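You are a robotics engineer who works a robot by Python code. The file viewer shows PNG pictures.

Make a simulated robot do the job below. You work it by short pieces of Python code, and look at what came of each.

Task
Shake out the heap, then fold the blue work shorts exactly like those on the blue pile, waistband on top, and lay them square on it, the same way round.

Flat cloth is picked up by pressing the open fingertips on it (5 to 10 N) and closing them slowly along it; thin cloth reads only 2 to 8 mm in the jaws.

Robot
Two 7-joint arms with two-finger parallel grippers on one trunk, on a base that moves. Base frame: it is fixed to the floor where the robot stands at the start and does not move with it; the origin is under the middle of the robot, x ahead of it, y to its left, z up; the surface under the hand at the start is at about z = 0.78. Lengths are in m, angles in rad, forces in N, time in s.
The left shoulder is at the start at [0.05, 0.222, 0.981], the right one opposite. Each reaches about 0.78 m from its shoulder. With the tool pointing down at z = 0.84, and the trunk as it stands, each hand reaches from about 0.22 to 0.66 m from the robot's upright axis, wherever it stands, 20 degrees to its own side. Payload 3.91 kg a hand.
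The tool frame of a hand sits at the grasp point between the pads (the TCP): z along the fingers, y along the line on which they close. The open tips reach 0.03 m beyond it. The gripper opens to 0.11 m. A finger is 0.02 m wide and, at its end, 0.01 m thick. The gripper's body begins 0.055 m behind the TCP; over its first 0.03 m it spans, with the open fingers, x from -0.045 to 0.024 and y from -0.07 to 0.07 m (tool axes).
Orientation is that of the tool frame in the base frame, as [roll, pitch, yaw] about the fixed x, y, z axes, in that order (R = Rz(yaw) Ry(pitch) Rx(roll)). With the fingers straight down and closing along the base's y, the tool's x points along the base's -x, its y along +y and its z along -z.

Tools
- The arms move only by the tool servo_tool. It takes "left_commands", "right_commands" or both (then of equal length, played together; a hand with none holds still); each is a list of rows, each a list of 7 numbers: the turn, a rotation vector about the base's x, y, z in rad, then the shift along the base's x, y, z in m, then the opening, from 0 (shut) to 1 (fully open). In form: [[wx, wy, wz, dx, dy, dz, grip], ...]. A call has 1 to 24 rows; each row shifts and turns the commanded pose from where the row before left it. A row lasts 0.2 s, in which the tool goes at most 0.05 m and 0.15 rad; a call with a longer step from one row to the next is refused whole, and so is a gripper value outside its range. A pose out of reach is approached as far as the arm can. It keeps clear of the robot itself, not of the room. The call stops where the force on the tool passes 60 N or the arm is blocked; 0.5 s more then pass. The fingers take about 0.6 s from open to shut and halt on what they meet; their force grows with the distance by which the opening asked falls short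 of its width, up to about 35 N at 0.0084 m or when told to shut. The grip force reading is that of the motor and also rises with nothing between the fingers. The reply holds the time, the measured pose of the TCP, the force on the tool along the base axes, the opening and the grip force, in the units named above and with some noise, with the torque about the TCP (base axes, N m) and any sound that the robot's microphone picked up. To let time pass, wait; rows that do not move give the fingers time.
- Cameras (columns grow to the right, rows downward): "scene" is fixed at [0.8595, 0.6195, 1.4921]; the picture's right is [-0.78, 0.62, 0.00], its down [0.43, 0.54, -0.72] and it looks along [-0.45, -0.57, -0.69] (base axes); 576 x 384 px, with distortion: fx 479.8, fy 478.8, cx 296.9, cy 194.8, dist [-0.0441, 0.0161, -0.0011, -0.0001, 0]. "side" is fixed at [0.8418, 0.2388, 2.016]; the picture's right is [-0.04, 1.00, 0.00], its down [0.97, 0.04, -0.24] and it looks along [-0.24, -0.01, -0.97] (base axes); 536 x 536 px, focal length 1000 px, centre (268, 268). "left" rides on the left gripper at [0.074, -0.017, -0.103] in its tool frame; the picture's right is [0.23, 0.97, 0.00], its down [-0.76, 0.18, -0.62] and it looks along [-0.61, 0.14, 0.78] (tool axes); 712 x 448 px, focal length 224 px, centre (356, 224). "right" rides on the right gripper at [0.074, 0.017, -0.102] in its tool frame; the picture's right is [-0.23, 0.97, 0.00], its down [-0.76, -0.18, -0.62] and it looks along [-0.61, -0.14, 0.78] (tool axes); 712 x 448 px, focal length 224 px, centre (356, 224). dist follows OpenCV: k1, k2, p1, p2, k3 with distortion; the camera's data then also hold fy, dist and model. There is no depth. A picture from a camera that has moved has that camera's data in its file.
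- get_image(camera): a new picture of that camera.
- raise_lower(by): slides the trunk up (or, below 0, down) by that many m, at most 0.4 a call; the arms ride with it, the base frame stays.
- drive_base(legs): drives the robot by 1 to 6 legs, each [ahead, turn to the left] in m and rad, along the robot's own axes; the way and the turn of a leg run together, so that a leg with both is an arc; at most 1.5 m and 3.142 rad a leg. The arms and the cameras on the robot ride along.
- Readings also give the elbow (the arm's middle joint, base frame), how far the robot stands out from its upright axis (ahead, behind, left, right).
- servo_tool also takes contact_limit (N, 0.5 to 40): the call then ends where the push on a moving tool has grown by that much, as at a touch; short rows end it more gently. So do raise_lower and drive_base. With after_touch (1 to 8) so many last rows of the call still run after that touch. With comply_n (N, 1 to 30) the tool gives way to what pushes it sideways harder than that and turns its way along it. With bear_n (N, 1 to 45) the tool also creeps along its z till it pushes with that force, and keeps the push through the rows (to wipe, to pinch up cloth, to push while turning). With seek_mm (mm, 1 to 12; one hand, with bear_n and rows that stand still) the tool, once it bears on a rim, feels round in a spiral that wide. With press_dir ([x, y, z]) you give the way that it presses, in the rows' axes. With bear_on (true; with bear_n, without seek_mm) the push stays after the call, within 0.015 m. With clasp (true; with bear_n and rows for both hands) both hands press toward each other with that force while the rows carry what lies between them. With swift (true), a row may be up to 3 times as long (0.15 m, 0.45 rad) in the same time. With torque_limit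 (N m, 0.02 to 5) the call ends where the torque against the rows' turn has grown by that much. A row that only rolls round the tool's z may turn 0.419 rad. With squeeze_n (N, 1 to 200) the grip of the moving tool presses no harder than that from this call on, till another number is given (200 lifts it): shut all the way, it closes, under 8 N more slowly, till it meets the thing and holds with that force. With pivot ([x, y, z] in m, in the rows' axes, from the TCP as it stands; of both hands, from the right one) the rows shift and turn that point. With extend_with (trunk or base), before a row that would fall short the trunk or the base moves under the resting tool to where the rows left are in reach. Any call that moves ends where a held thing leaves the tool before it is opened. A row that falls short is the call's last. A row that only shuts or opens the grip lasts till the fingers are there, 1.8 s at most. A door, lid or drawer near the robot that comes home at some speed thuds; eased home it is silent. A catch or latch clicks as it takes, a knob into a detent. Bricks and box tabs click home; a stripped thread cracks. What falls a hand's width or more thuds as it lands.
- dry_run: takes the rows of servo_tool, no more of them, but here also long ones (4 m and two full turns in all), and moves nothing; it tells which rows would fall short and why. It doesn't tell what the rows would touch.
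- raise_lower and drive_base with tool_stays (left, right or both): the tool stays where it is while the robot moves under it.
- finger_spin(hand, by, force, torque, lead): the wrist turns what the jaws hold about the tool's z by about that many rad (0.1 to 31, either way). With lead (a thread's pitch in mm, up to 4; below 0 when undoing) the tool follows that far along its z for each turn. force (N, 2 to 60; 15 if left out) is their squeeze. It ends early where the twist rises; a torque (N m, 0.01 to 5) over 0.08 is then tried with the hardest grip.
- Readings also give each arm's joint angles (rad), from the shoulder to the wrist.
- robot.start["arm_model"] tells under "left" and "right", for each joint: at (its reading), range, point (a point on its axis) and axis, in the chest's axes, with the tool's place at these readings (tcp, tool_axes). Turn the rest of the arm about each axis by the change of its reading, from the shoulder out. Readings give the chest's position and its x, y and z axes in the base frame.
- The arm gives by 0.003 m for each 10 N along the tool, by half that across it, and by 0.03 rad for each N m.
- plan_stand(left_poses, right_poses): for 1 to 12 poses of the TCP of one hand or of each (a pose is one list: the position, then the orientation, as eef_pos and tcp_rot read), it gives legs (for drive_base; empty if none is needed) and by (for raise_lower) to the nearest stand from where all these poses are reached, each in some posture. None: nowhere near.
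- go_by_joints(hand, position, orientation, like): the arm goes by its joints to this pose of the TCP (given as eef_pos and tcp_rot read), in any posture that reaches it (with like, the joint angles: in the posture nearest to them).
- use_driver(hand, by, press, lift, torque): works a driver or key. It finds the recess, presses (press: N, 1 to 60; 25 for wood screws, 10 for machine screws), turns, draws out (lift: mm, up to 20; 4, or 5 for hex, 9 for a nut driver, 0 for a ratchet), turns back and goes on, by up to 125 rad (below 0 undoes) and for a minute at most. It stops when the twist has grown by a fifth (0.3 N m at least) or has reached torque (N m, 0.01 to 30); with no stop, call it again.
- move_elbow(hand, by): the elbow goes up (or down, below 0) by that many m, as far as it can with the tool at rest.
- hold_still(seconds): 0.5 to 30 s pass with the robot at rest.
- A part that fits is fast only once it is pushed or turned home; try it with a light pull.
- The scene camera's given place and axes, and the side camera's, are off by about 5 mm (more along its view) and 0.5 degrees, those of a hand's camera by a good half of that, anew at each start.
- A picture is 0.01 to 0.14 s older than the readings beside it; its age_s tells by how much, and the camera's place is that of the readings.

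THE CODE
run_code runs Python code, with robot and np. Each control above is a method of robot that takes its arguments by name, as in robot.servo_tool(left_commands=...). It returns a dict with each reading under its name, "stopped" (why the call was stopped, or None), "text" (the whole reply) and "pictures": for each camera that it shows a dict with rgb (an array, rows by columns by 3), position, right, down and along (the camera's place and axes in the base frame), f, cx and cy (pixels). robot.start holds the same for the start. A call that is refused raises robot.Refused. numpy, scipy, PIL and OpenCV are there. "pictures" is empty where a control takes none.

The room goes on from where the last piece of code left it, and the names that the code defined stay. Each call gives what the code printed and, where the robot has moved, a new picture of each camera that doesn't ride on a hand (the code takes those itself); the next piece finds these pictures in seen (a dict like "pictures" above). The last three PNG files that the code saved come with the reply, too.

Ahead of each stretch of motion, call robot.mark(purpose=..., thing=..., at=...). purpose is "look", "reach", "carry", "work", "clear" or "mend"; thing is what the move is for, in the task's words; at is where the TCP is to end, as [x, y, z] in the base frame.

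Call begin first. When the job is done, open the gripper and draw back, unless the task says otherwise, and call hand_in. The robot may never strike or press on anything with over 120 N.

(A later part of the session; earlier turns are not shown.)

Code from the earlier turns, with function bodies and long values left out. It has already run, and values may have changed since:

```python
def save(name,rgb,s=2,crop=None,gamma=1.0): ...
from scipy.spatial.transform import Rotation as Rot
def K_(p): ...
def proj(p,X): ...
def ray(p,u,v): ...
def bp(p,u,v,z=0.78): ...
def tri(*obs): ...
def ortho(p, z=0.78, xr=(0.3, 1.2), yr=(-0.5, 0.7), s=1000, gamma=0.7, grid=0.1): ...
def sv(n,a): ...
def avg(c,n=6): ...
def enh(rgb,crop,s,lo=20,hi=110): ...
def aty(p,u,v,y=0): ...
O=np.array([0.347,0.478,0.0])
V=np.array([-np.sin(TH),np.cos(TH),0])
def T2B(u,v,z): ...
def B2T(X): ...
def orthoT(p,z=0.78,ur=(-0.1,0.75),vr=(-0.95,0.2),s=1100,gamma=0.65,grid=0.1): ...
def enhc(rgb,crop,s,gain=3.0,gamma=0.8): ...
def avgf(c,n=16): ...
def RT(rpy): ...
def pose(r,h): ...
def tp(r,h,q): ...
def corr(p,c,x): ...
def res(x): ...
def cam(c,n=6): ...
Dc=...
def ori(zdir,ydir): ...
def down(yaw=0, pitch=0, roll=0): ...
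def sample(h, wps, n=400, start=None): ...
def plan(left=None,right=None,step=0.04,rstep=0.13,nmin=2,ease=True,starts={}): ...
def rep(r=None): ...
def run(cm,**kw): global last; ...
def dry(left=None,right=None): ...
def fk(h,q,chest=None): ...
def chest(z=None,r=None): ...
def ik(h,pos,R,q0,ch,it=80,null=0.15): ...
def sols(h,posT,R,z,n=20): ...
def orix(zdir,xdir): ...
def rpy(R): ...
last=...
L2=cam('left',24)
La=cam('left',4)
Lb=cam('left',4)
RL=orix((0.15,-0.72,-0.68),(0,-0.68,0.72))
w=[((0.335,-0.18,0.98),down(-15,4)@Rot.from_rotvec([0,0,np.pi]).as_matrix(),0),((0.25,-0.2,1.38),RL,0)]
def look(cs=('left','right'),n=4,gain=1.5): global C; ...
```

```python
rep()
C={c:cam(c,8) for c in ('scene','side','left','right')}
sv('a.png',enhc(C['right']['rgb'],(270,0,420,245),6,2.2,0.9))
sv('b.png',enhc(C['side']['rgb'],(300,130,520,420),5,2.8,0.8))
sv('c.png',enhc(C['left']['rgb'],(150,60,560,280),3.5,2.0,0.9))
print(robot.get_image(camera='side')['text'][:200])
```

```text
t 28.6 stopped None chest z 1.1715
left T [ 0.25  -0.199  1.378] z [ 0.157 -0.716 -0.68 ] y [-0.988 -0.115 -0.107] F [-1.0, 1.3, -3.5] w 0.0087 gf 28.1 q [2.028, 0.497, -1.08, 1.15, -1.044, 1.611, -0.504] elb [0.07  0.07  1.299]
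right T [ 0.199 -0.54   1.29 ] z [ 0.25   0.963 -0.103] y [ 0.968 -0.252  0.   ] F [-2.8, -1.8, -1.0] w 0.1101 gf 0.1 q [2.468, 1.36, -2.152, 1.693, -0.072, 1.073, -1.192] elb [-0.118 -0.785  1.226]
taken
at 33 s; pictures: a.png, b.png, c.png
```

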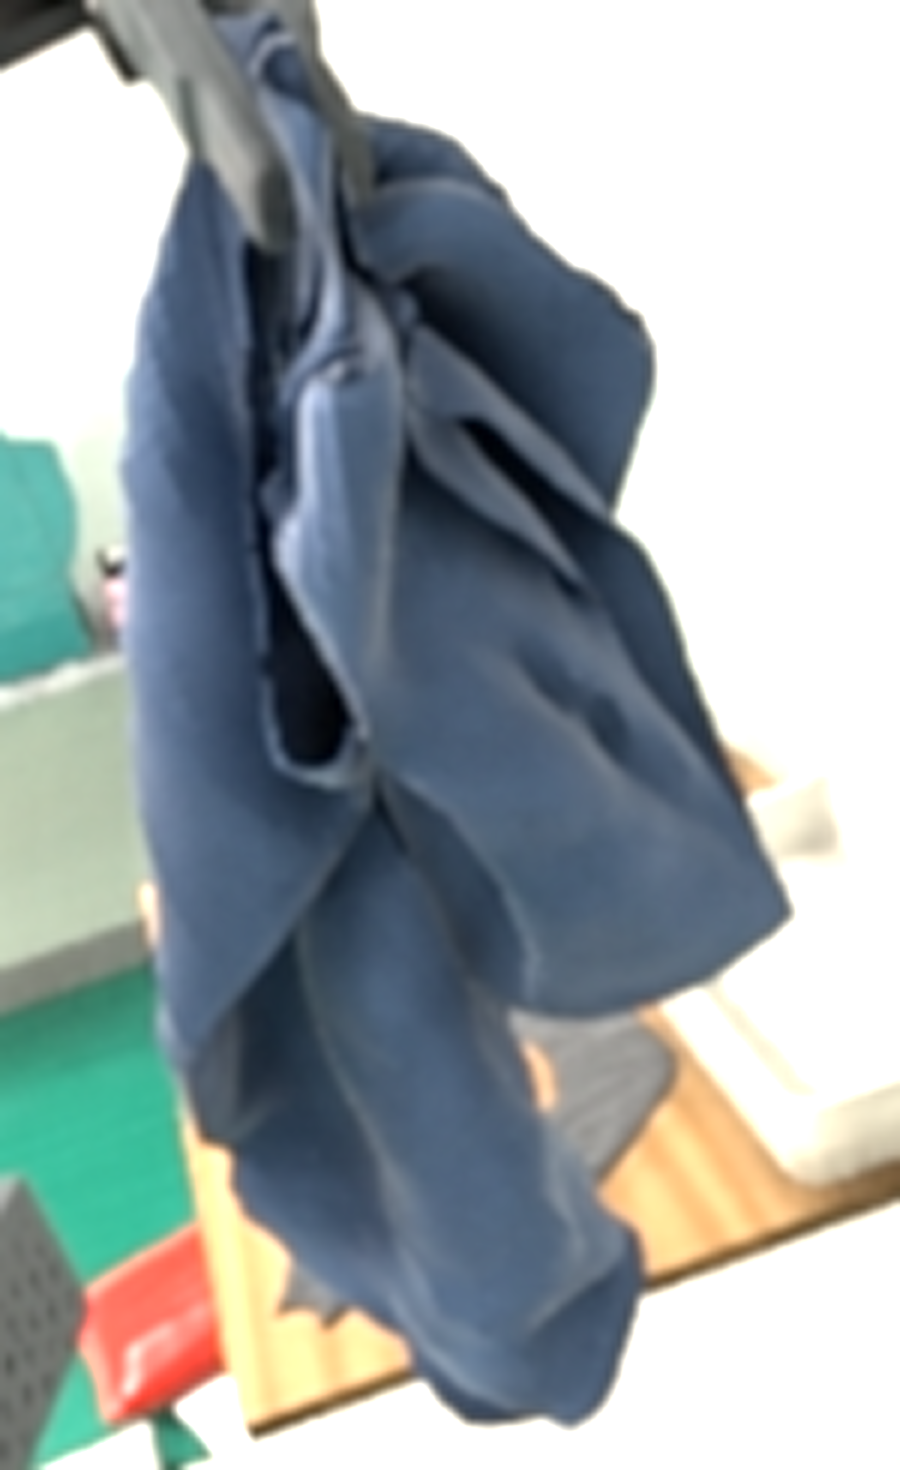

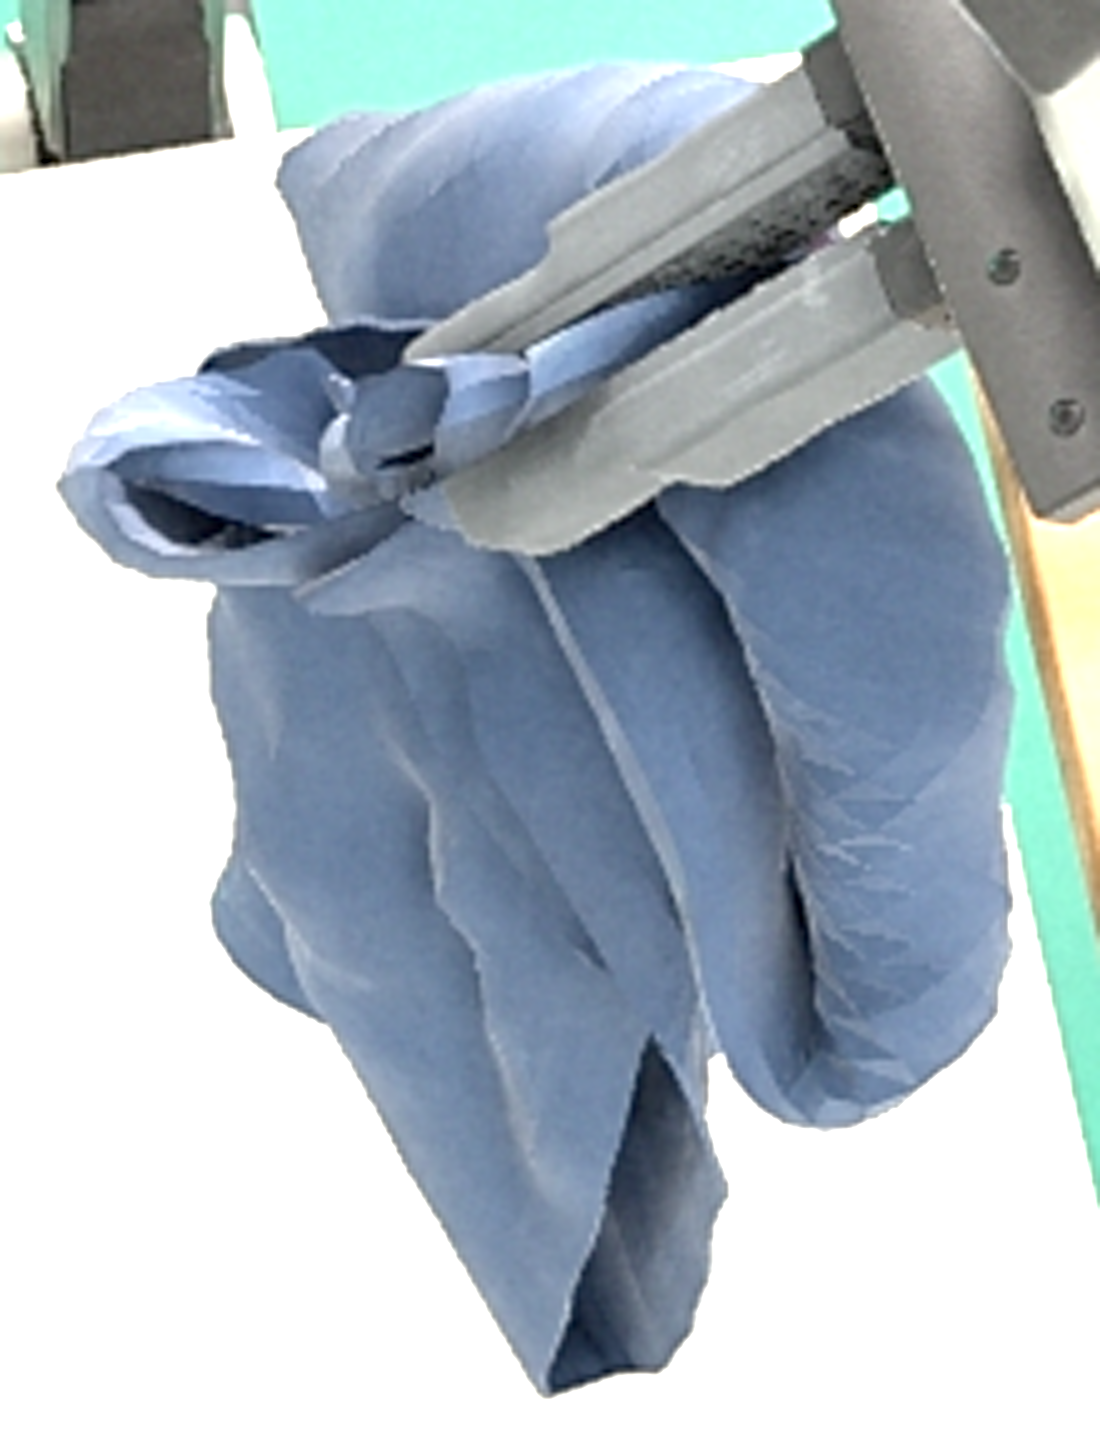

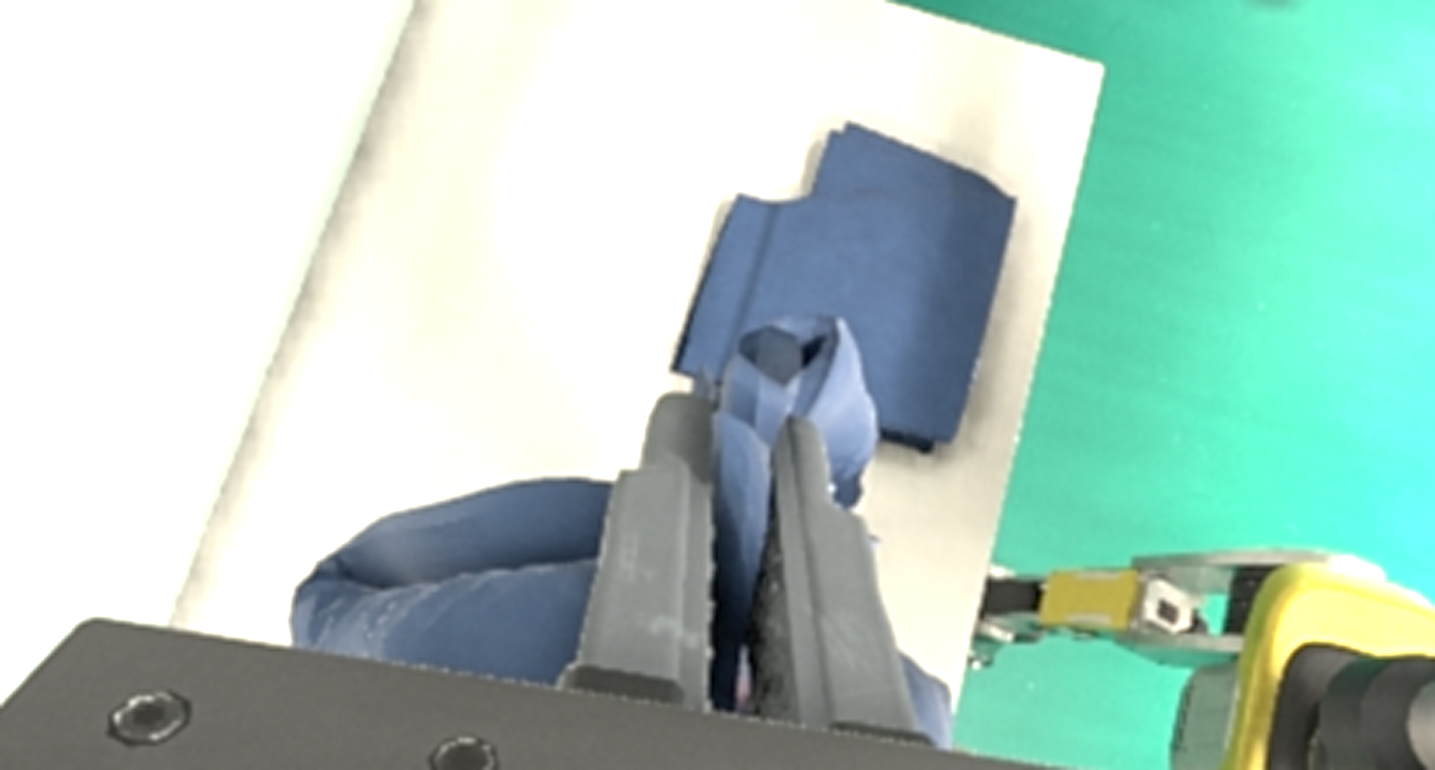

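```python
import time
Rr2,Ds,Ss,Ll=C['right'],C['side'],C['scene'],C['left']
def t3(nm,*o):
    X,e=tri(*o); print(nm,B2T(X),e); return B2T(X)
t3('A front corner',(Rr2,270+275/6,765/6),(Ds,300+203/5,130+362/5))
t3('leg tip',(Rr2,270+340/6,372/6),(Ds,300+60/5,130+485/5))
t3('leg low far corner',(Rr2,270+792/6,912/6),(Ds,300+548/5,130+1395/5),(Ss,229,283))
t3('hip near',(Rr2,270+180/6,1060/6),(Ds,300+280/5,130+165/5))
t3('other leg bottom',(Rr2,270+575/6,1425/6),(Ss,290,303))
print(B2T(Rr2['position']))
sv('a.png',enhc(Ss['rgb'],(190,0,440,384),4,2.8,0.8))
```

```text
A front corner [ 0.201 -0.24   1.247] [0.0011, 0.0011]
leg tip [ 0.242 -0.274  1.331] [0.0009, 0.0009]
leg low far corner [ 0.364 -0.19   1.117] [0.0046, 0.0071, 0.0066]
hip near [ 0.139 -0.209  1.157] [0.0013, 0.0013]
other leg bottom [ 0.238 -0.21   0.916] [0.0069, 0.0069]
[ 0.192 -0.632  1.374]
at 33 s; pictures: a.png
```

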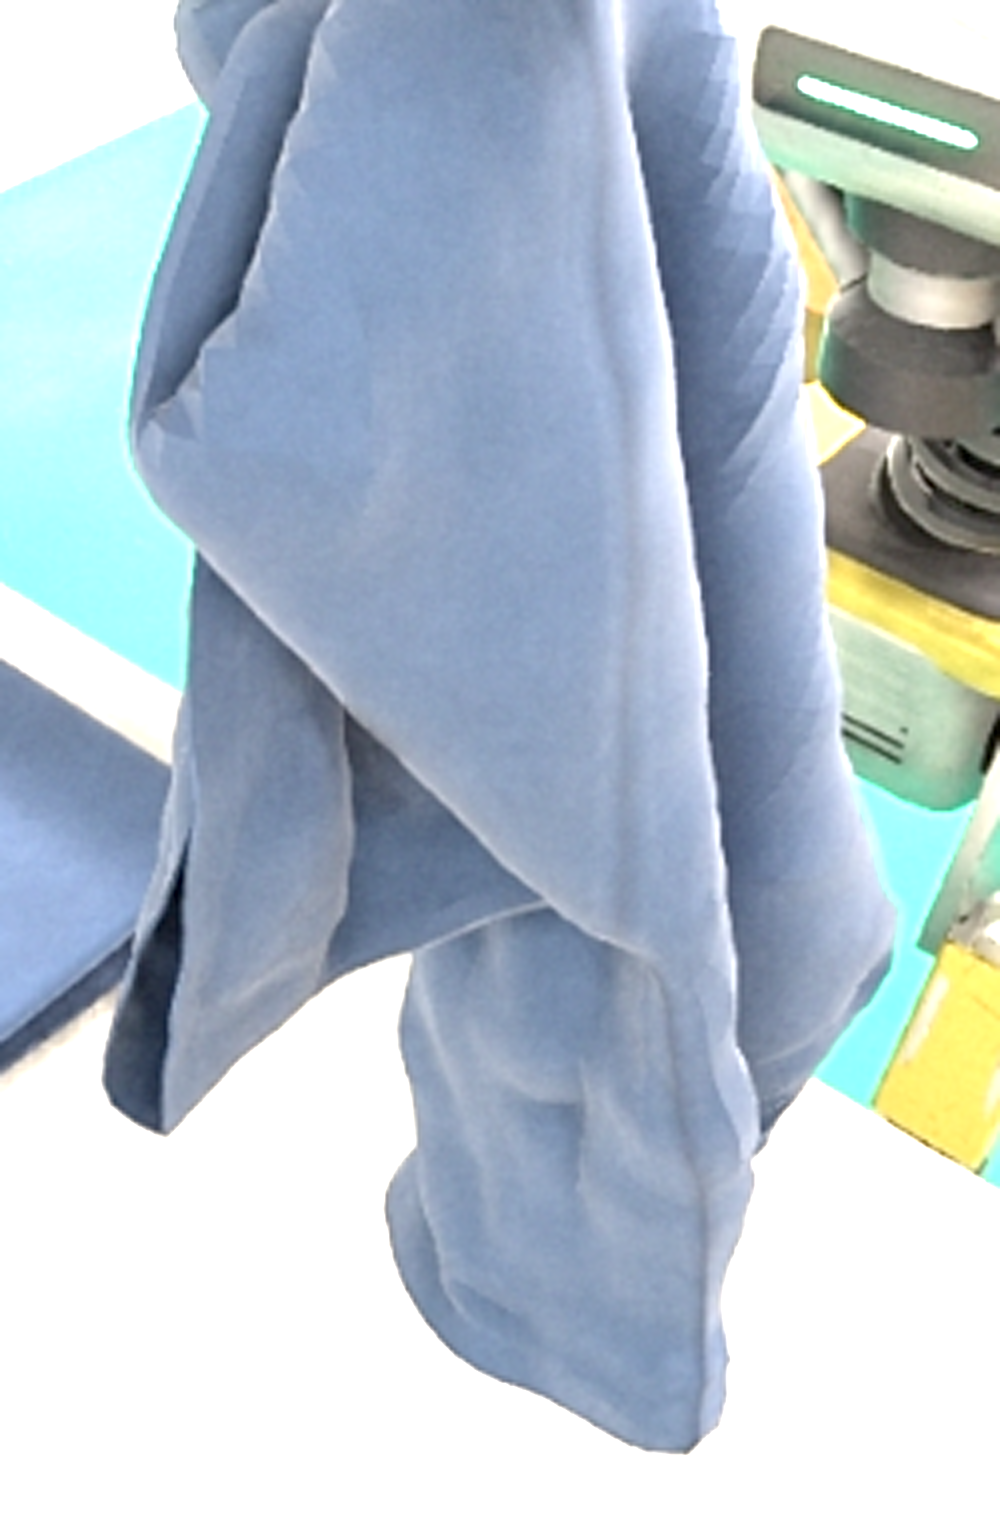

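```python
RA=orix((0.1,1,0.1),(0,0,1))
robot.mark(purpose='reach',thing='free end of the waistband',at=T2B(0.21,-0.235,1.255).tolist())
run(plan(right=[((0.2,-0.335,1.24),RA,0.5)],step=0.04)); rep()
C={c:cam(c,8) for c in ('scene','side','left','right')}
Rr3=C['right']
sv('a.png',enhc(Rr3['rgb'],(220,0,500,280),5,2.2,0.9))
```

```text
["right joints allow a turn about the tool's z of: [5.236, -2.443]"]
t 34.8 stopped None chest z 1.1698
left T [ 0.25  -0.199  1.378] z [ 0.155 -0.718 -0.679] y [-0.988 -0.112 -0.107] F [-0.6, -0.3, -2.2] w 0.0087 gf 28.0 q [2.032, 0.49, -1.079, 1.134, -1.042, 1.618, -0.511] elb [0.07  0.07  1.299]
right T [ 0.2   -0.335  1.24 ] z [0.103 0.99  0.101] y [ 0.995 -0.103 -0.001] F [-2.5, -2.0, 0.3] w 0.0549 gf 0.0 q [1.951, 1.004, -1.862, 1.967, 0.464, 0.567, -1.82] elb [-0.009 -0.74   1.23 ]
at 35 s; pictures: scene, side, a.png
```

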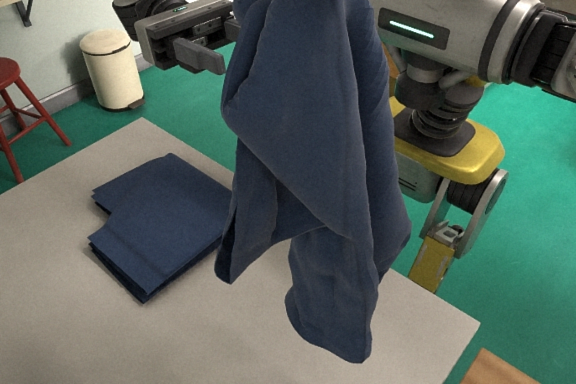

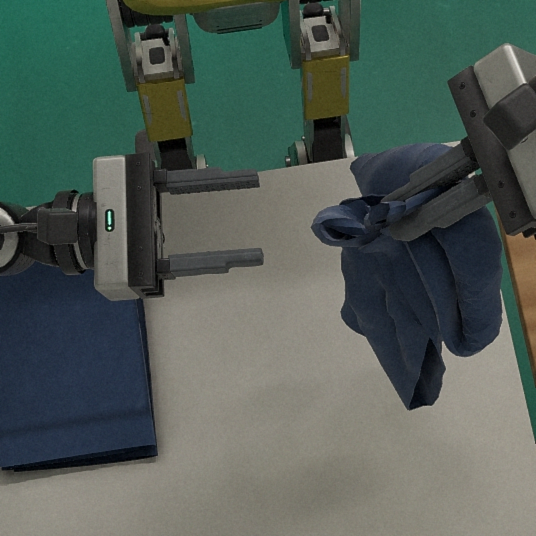

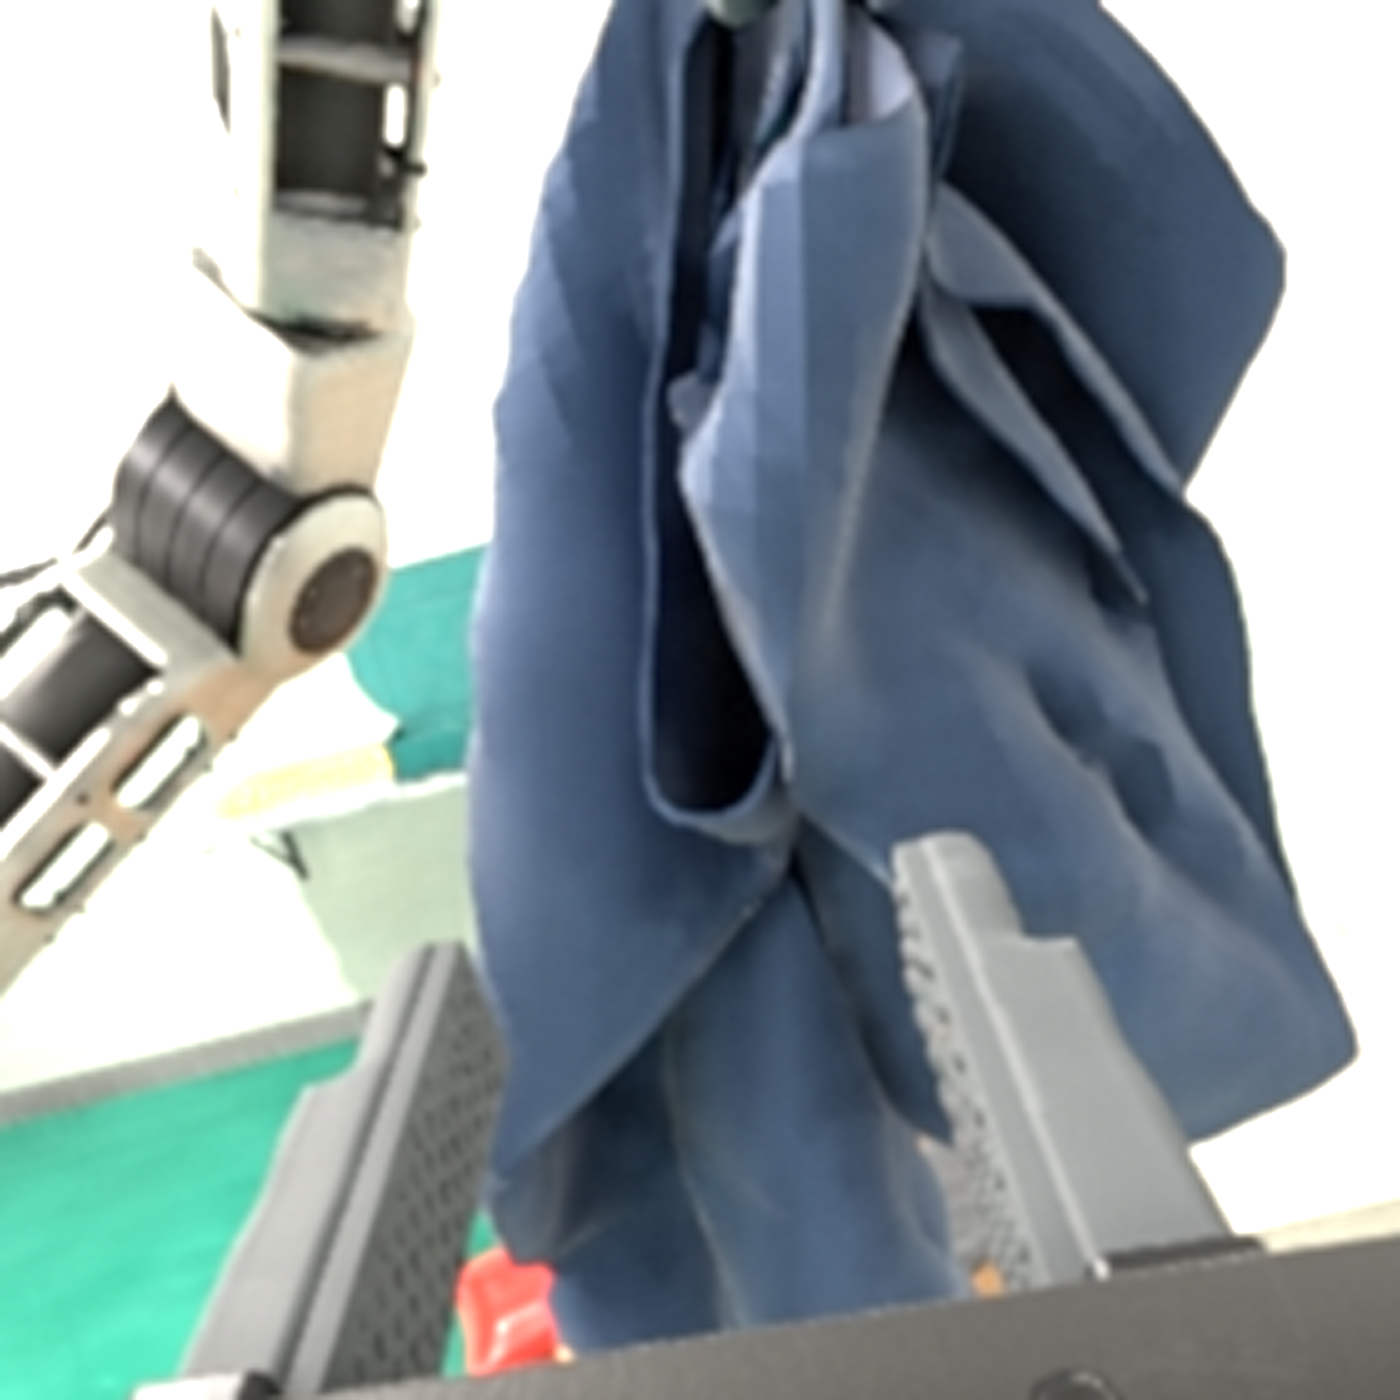

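```python
Ds=C['side']
t3('front corner',(Rr2,315.8,127.5),(Rr3,351,160),(Ds,340.6,202.4))
t3('loop bottom',(Rr2,323.3,129.2),(Rr3,363,164))
t3('back edge',(Rr2,330,121.7),(Rr3,376,149))
t3('junction',(Rr2,333,131.7),(Rr3,379,165))
t3('leg bulge',(Rr2,270+278/6,540/6),(Rr3,220+680/5,470/5))
t3('leg notch',(Rr2,270+263/6,490/6),(Rr3,220+670/5,385/5))
t3('hip',(Rr2,270+185/6,1055/6),(Rr3,220+505/5,1170/5))
t3('leg low corner',(Rr2,270+792/6,912/6),(Rr3,220+1357/5,1055/5))
def atv(p,u,v,vv):
    d=ray(p,u,v); o=p['position']; t=(vv-(o-O)@V)/(d@V); return B2T(o+t*d)
for nm,(u,v) in dict(front=(351,160),bottom=(363,165),back=(376,149),junc=(379,165),edge2=(397,176),fr_up=(349,130)).items():
    print(nm,[atv(Rr3,u,v,vv) for vv in(-0.245,-0.23,-0.21)])
im=enhc(Rr3['rgb'],(300,100,440,240),8,3.0,0.8); sv('a.png',im)
```

```text
front corner [ 0.202 -0.24   1.247] [0.0016, 0.0008, 0.0008]
loop bottom [ 0.212 -0.232  1.238] [0.0006, 0.0006]
back edge [ 0.222 -0.283  1.262] [0.0, 0.0]
junction [ 0.215 -0.362  1.276] [0.0009, 0.0009]
leg bulge [ 0.22  -0.229  1.296] [0.0006, 0.0006]
leg notch [ 0.221 -0.231  1.308] [0.0001, 0.0001]
hip [ 0.138 -0.186  1.145] [0.0012, 0.0012]
leg low corner [ 0.361 -0.203  1.13 ] [0.0004, 0.0004]
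front [array([ 0.203, -0.245,  1.248]), array([ 0.203, -0.23 ,  1.244]), array([ 0.202, -0.21 ,  1.239])]
bottom [array([ 0.212, -0.245,  1.242]), array([ 0.213, -0.23 ,  1.237]), array([ 0.213, -0.21 ,  1.231])]
back [array([ 0.226, -0.245,  1.252]), array([ 0.228, -0.23 ,  1.249]), array([ 0.23 , -0.21 ,  1.243])]
junc [array([ 0.226, -0.245,  1.238]), array([ 0.228, -0.23 ,  1.233]), array([ 0.23 , -0.21 ,  1.226])]
edge2 [array([ 0.241, -0.245,  1.224]), array([ 0.244, -0.23 ,  1.218]), array([ 0.247, -0.21 ,  1.209])]
fr_up [array([ 0.207, -0.245,  1.273]), array([ 0.207, -0.23 ,  1.271]), array([ 0.207, -0.21 ,  1.267])]
at 35 s; pictures: a.png
```

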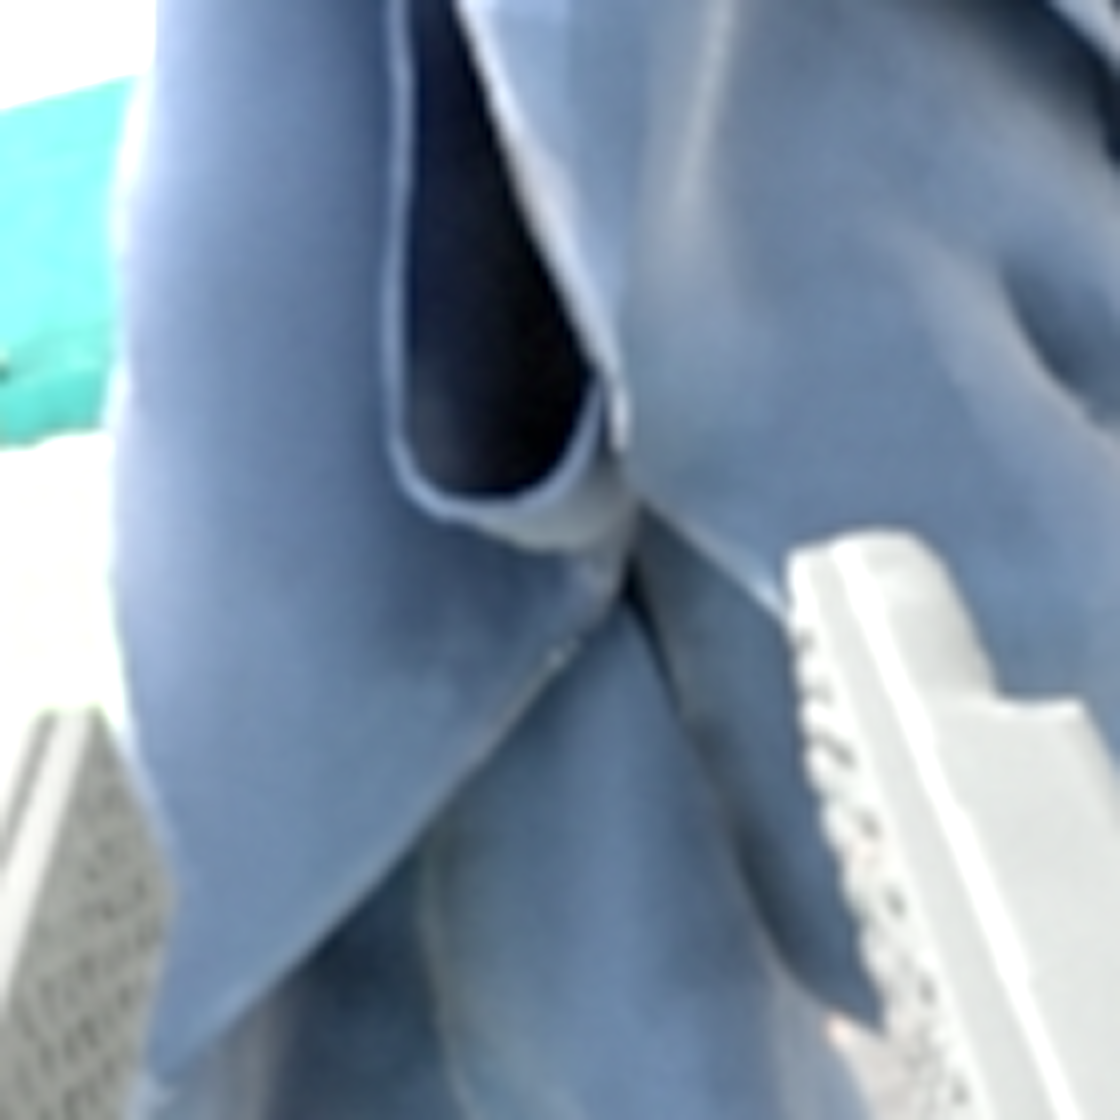

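```python
RA=orix((0.0,1,0.2),(0,0,1))
run(plan(right=[((0.206,-0.275,1.205),RA,0.42),((0.206,-0.238,1.21),None,None),((0.206,-0.233,1.251),None,None)],step=0.02)); rep()
C={c:cam(c,4) for c in ('scene','side','left','right')}
sv('a.png',enhc(C['right']['rgb'],(220,0,500,280),4,2.2,0.9))
sv('b.png',enhc(C['side']['rgb'],(260,140,440,280),6,2.8,0.8))
```

```text
["right joints allow a turn about the tool's z of: [5.411, -2.443]"]
t 38.0 stopped None chest z 1.1699
left T [ 0.25  -0.199  1.378] z [ 0.155 -0.717 -0.68 ] y [-0.988 -0.112 -0.107] F [0.0, 0.3, -2.2] w 0.0087 gf 27.2 q [2.032, 0.49, -1.079, 1.134, -1.042, 1.618, -0.513] elb [0.07  0.07  1.299]
right T [ 0.206 -0.234  1.251] z [0.004 0.981 0.196] y [ 1.    -0.004  0.003] F [-1.3, -1.2, -2.3] w 0.0471 gf 0.1 q [1.761, 0.682, -1.662, 1.831, 0.607, 0.48, -1.991] elb [ 0.064 -0.672  1.214]
at 41 s; pictures: scene, side, a.png, b.png
```

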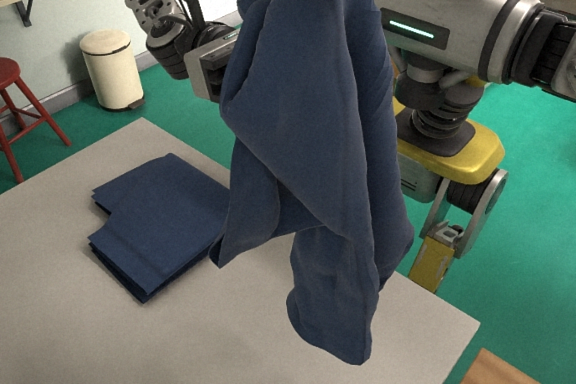

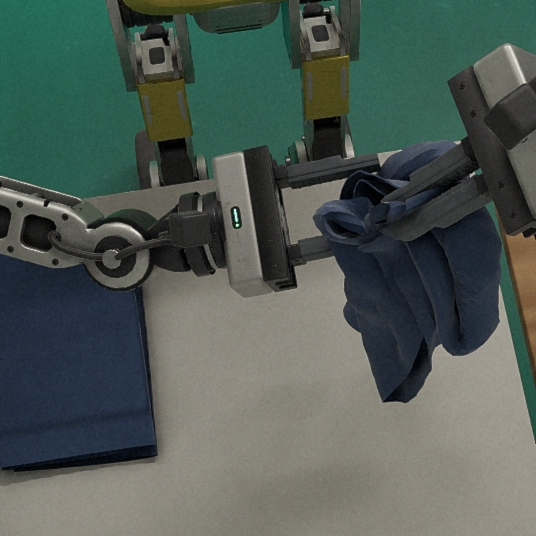

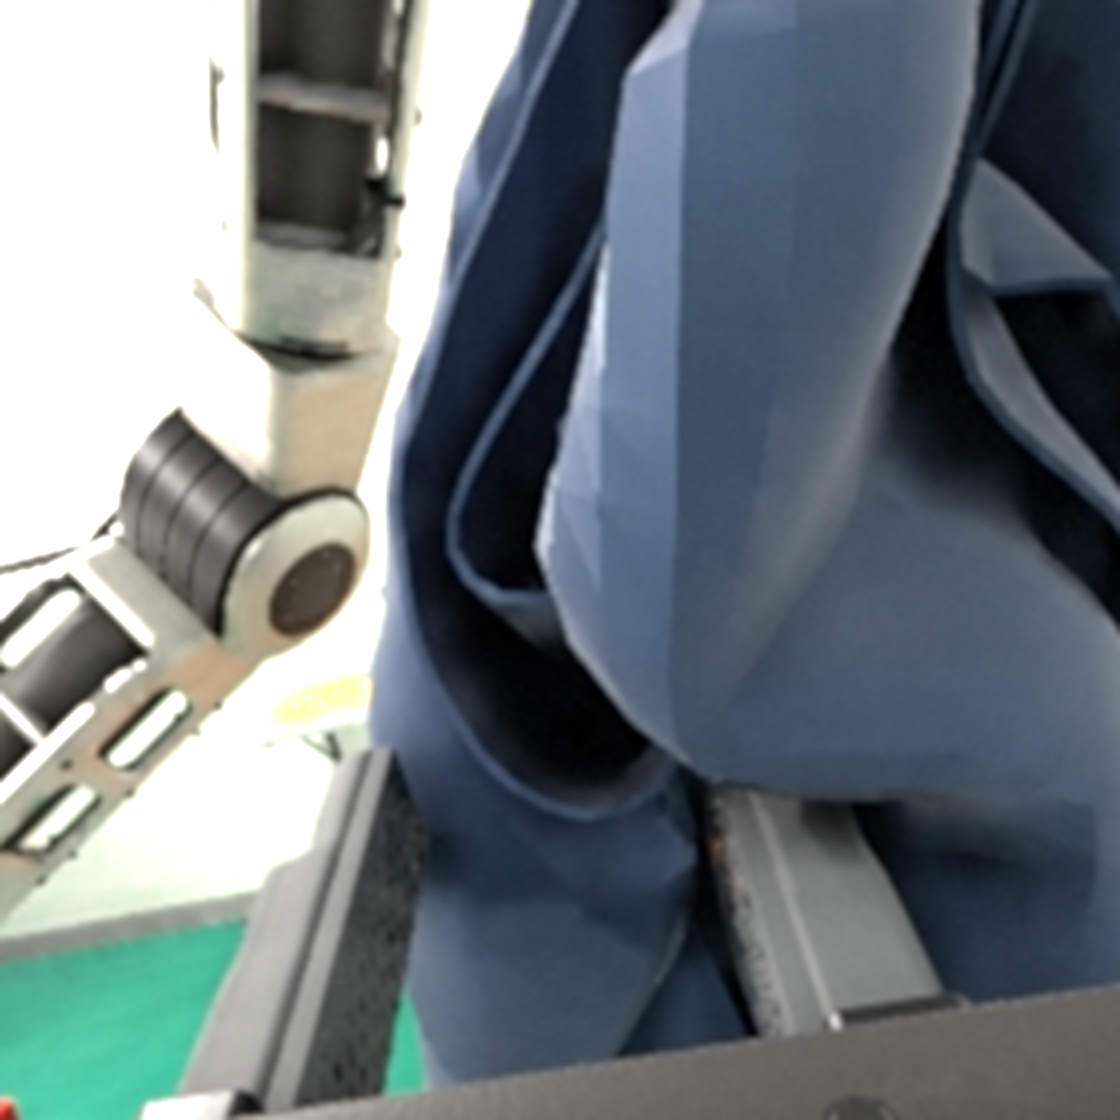

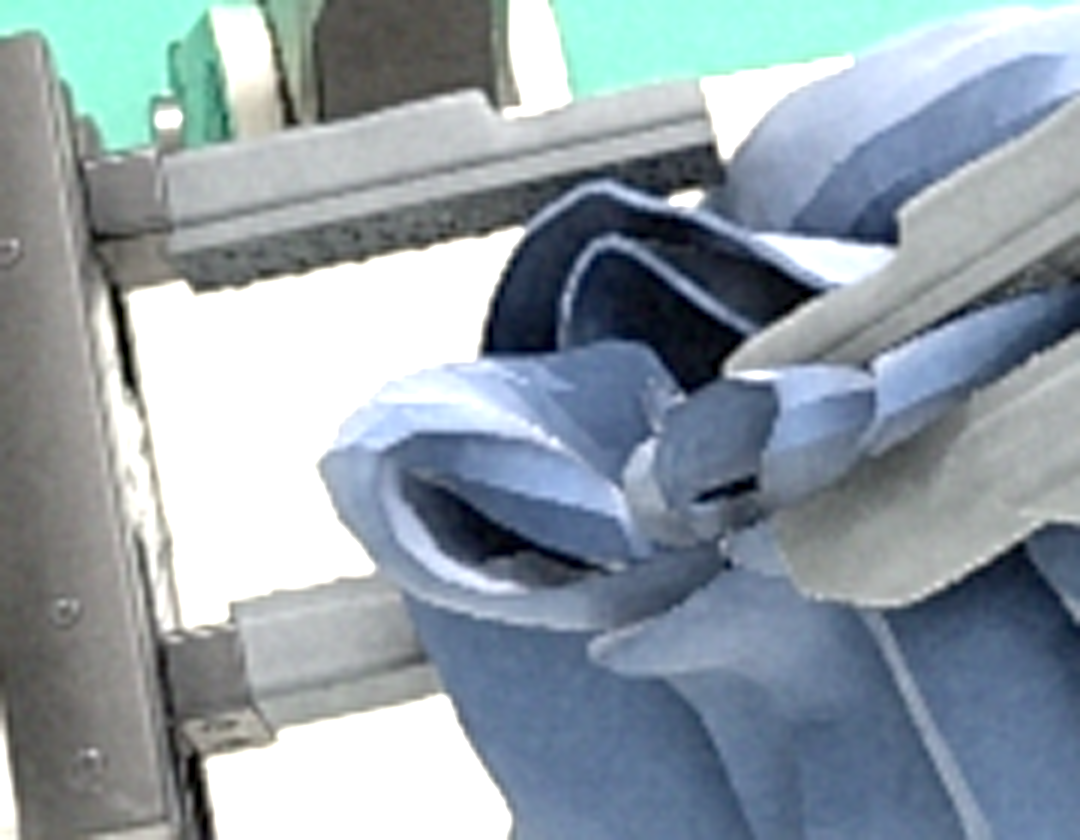

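```python
Rr4,Ds=C['right'],C['side']
p,R=pose(last,'right')
def tool(X): return R.T@(T2B(*X)-p)
print(tool(t3('outer kink',(Rr4,220+402/4,470/4),(Ds,260+600/6,140+180/6))))
print(tool(t3('inner kink',(Rr4,220+452/4,540/4),(Ds,260+615/6,140+237/6))))
print(tool(t3('bottom',(Rr4,220+575/4,815/4),(Ds,260+485/6,140+345/6))))
for (u,v) in [(590,815),(665,785),(695,865),(500,780),(440,680)]:
    print((u,v),[tool(atv(Rr4,220+u/4,v/4,vv)) for vv in(-0.245,-0.23,-0.21)])
```

```text
outer kink [ 0.199 -0.229  1.306] [0.0004, 0.0004]
[ 0.053 -0.007  0.015]
inner kink [ 0.203 -0.227  1.297] [0.0002, 0.0002]
[ 0.044 -0.003  0.015]
bottom [ 0.208 -0.242  1.265] [0.0036, 0.0036]
[ 0.015  0.002 -0.005]
(590, 815) [array([ 0.016,  0.008, -0.008]), array([0.007, 0.006, 0.005]), array([-0.005,  0.005,  0.023])]
(665, 785) [array([ 0.018,  0.017, -0.008]), array([0.009, 0.017, 0.006]), array([-0.002,  0.017,  0.024])]
(695, 865) [array([ 0.007,  0.019, -0.01 ]), array([-0.004,  0.019,  0.003]), array([-0.017,  0.02 ,  0.021])]
(500, 780) [array([ 0.022, -0.002, -0.007]), array([ 0.014, -0.005,  0.007]), array([ 0.004, -0.008,  0.025])]
(440, 680) [array([ 0.035, -0.006, -0.005]), array([ 0.029, -0.009,  0.009]), array([ 0.021, -0.013,  0.028])]
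at 41 s; pictures: none, as the robot has not moved
```

```python
run(plan(right=[((0.212,-0.229,1.264),None,0.42)],step=0.01))
Ra=cam('right',3)
run({'right_commands':[[0,0,0,0,0,0,g] for g in (0.28,0.14,0,0,0)]}); rep()
C={c:cam(c,4) for c in ('scene','side','left','right')}
sv('a.png',np.hstack([enhc(Ra['rgb'],(270,40,450,280),4,2.4,0.8),enhc(C['right']['rgb'],(270,40,450,280),4,2.4,0.8)]))
sv('b.png',enhc(C['side']['rgb'],(260,140,440,280),6,2.8,0.8))
```

```text
["right joints allow a turn about the tool's z of: [5.411, -2.443]"]
["right joints allow a turn about the tool's z of: [5.411, -2.443]"]
t 46.0 stopped None chest z 1.171
left T [ 0.25  -0.199  1.378] z [ 0.155 -0.718 -0.679] y [-0.988 -0.112 -0.107] F [0.5, -0.1, -2.7] w 0.0087 gf 28.0 q [2.028, 0.492, -1.079, 1.14, -1.042, 1.614, -0.511] elb [0.07  0.07  1.299]
right T [ 0.212 -0.229  1.264] z [0.001 0.981 0.195] y [ 1.     0.    -0.004] F [-2.7, -0.5, 0.2] w 0.0033 gf 34.5 q [1.808, 0.654, -1.689, 1.791, 0.635, 0.499, -1.97] elb [ 0.068 -0.666  1.227]
at 47 s; pictures: scene, side, a.png, b.png
```

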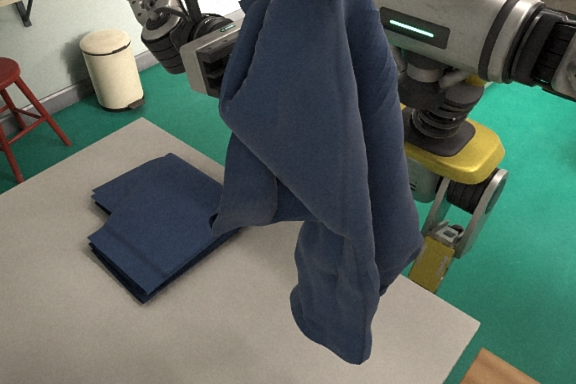

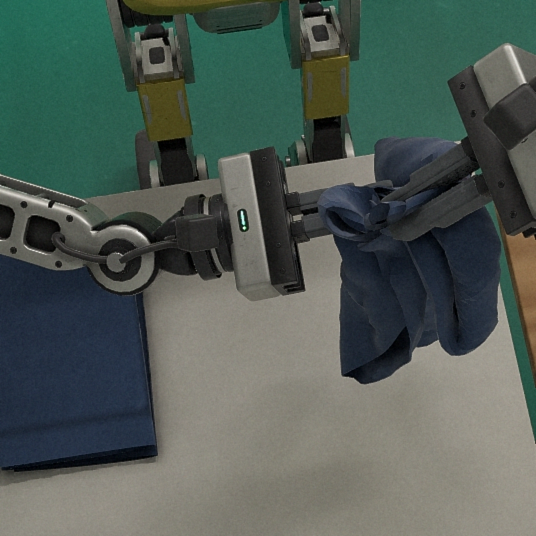

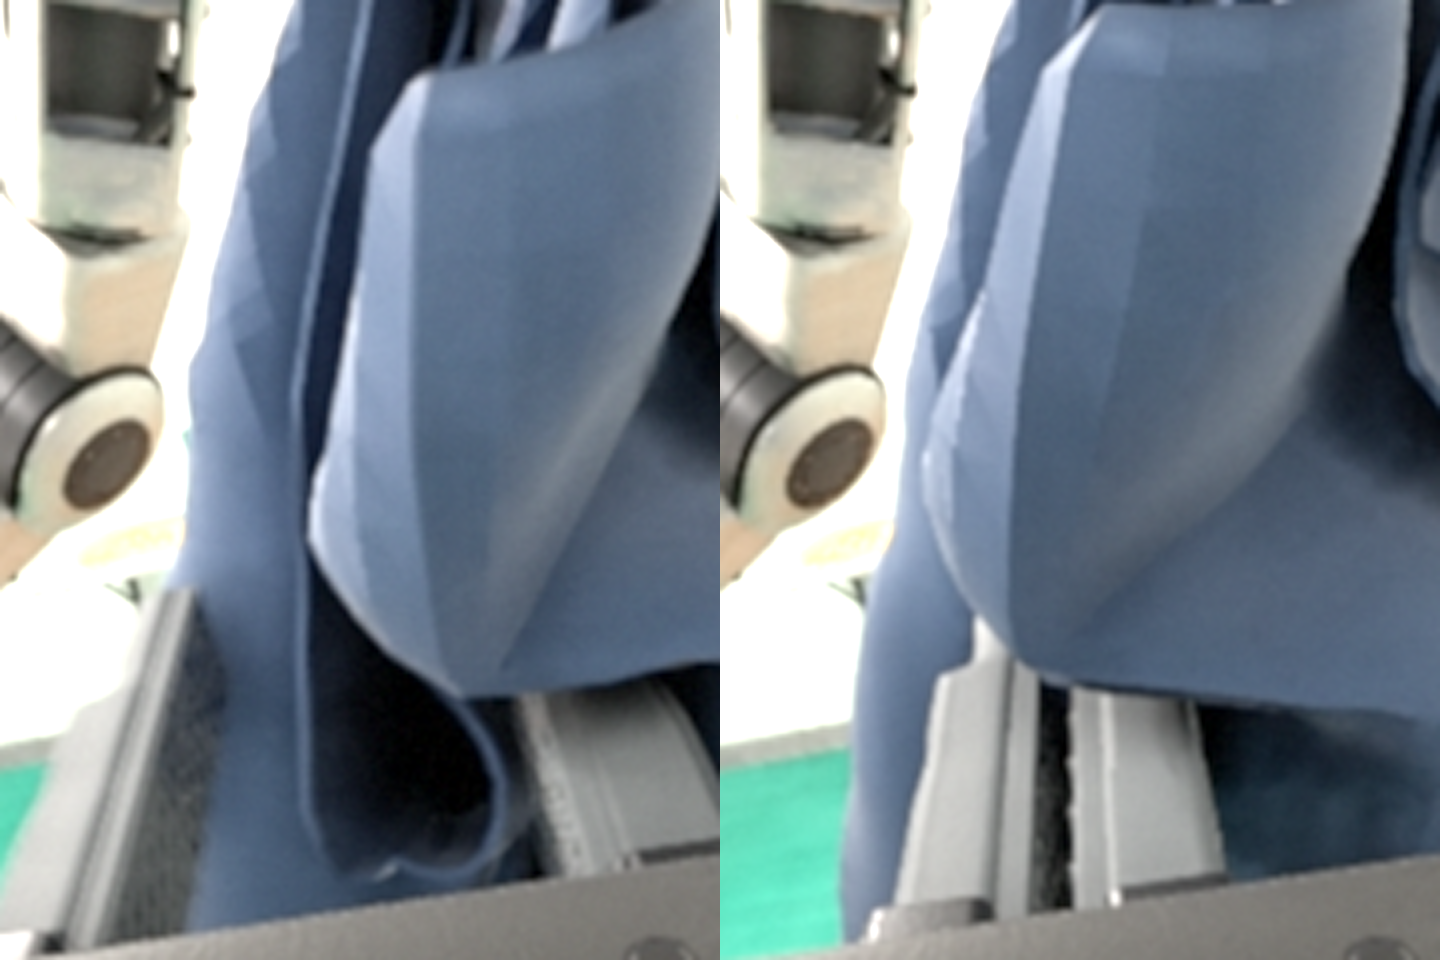

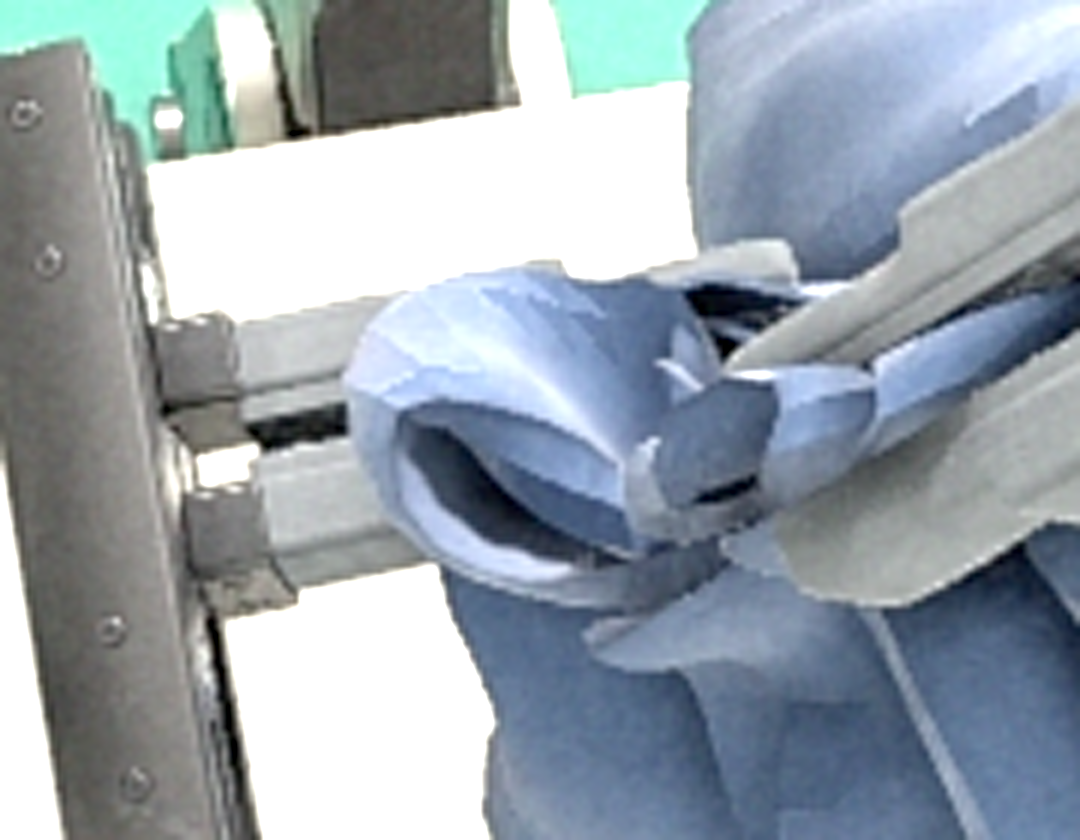

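```python
RH=orix((0.55,0.4,-0.73),(0,1,0.4))
LW=orix((0.2,-1,-0.15),(0,0,1))
wl=[((0.25,-0.19,1.375),None,0.5),((0.235,-0.11,1.37),None,0.6),((0.2,-0.02,1.2),LW,0.6)]
wr=[((0.213,-0.24,1.27),orix((0.05,1,0.0),(0,0,1)),0),((0.22,-0.28,1.31),orix((0.25,0.9,-0.35),(0,0.3,1)),0),((0.25,-0.37,1.44),RH,0)]
dry(left=wl,right=wr)
print(ik('right',T2B(0.25,-0.37,1.44),RH,last['right_joint angles'],chest()))
print(ik('left',T2B(0.2,-0.02,1.2),LW,last['left_joint angles'],chest()))
```

```text
every row is in reach
(array([ 2.37 ,  0.426, -1.358,  1.101, -1.249,  1.605, -0.604]), np.float64(1.942890293094024e-16), 1.8979779841838893e-16, array([ 0.484, -0.111,  1.374]))
(array([ 0.93 ,  1.387, -0.654,  1.775, -0.379,  1.116, -1.156]), np.float64(1.2412670766236366e-16), 3.36844319397569e-16, array([0.199, 0.689, 1.144]))
at 47 s; pictures: scene, side
```

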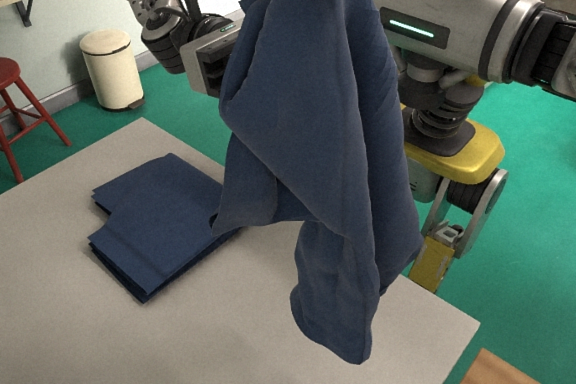

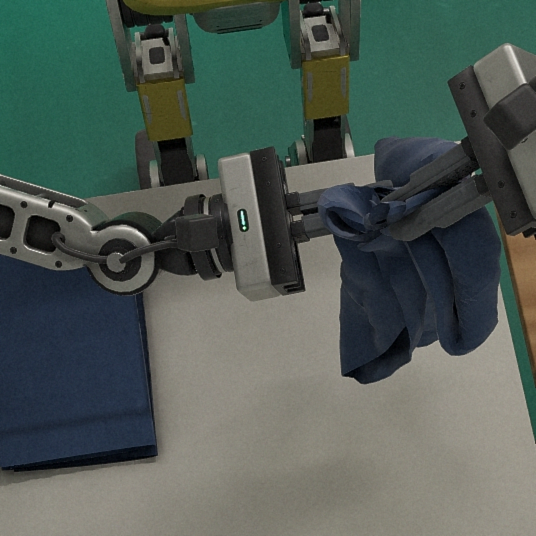

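```python
robot.mark(purpose='work',thing='blue work shorts: let them hang from one end of the waistband',at=T2B(0.25,-0.37,1.44).tolist())
run({'left_commands':[[0,0,0,0,0,0,g] for g in (0.25,0.5,0.5)]})
run(plan(left=wl,right=wr,step=0.035,rstep=0.12)); rep()
last=robot.hold_still(seconds=1.5)
C={c:cam(c,4) for c in ('scene','side','left','right')}
sv('a.png',enhc(C['left']['rgb'],(150,0,560,280),3.5,2.0,0.9))
sv('b.png',enhc(C['scene']['rgb'],(120,0,440,384),3,2.6,0.8))
sv('c.png',enhc(C['right']['rgb'],(150,0,560,280),3,2.0,0.9))
```

```text
["left joints allow a turn about the tool's z of: [2.443, -4.014]"]
["left joints allow a turn about the tool's z of: [2.443, -4.189]", "right joints allow a turn about the tool's z of: [4.014, -2.269]"]
t 51.7 stopped None chest z 1.1707
left T [ 0.199 -0.021  1.2  ] z [ 0.197 -0.97  -0.146] y [-0.98  -0.199  0.002] F [-1.2, 0.1, 0.2] w 0.0666 gf 0.1 q [1.087, 1.417, -0.843, 1.778, -0.33, 1.098, -1.194] elb [-0.107  0.238  1.155]
right T [ 0.25  -0.37   1.441] z [ 0.549  0.399 -0.735] y [ 0.834 -0.202  0.514] F [-1.3, 0.7, -4.1] w 0.0033 gf 35.0 q [2.775, 0.346, -2.169, 1.091, -0.569, 1.3, -0.852] elb [-0.061 -0.585  1.433]
at 61 s; pictures: scene, side, a.png, b.png, c.png
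```

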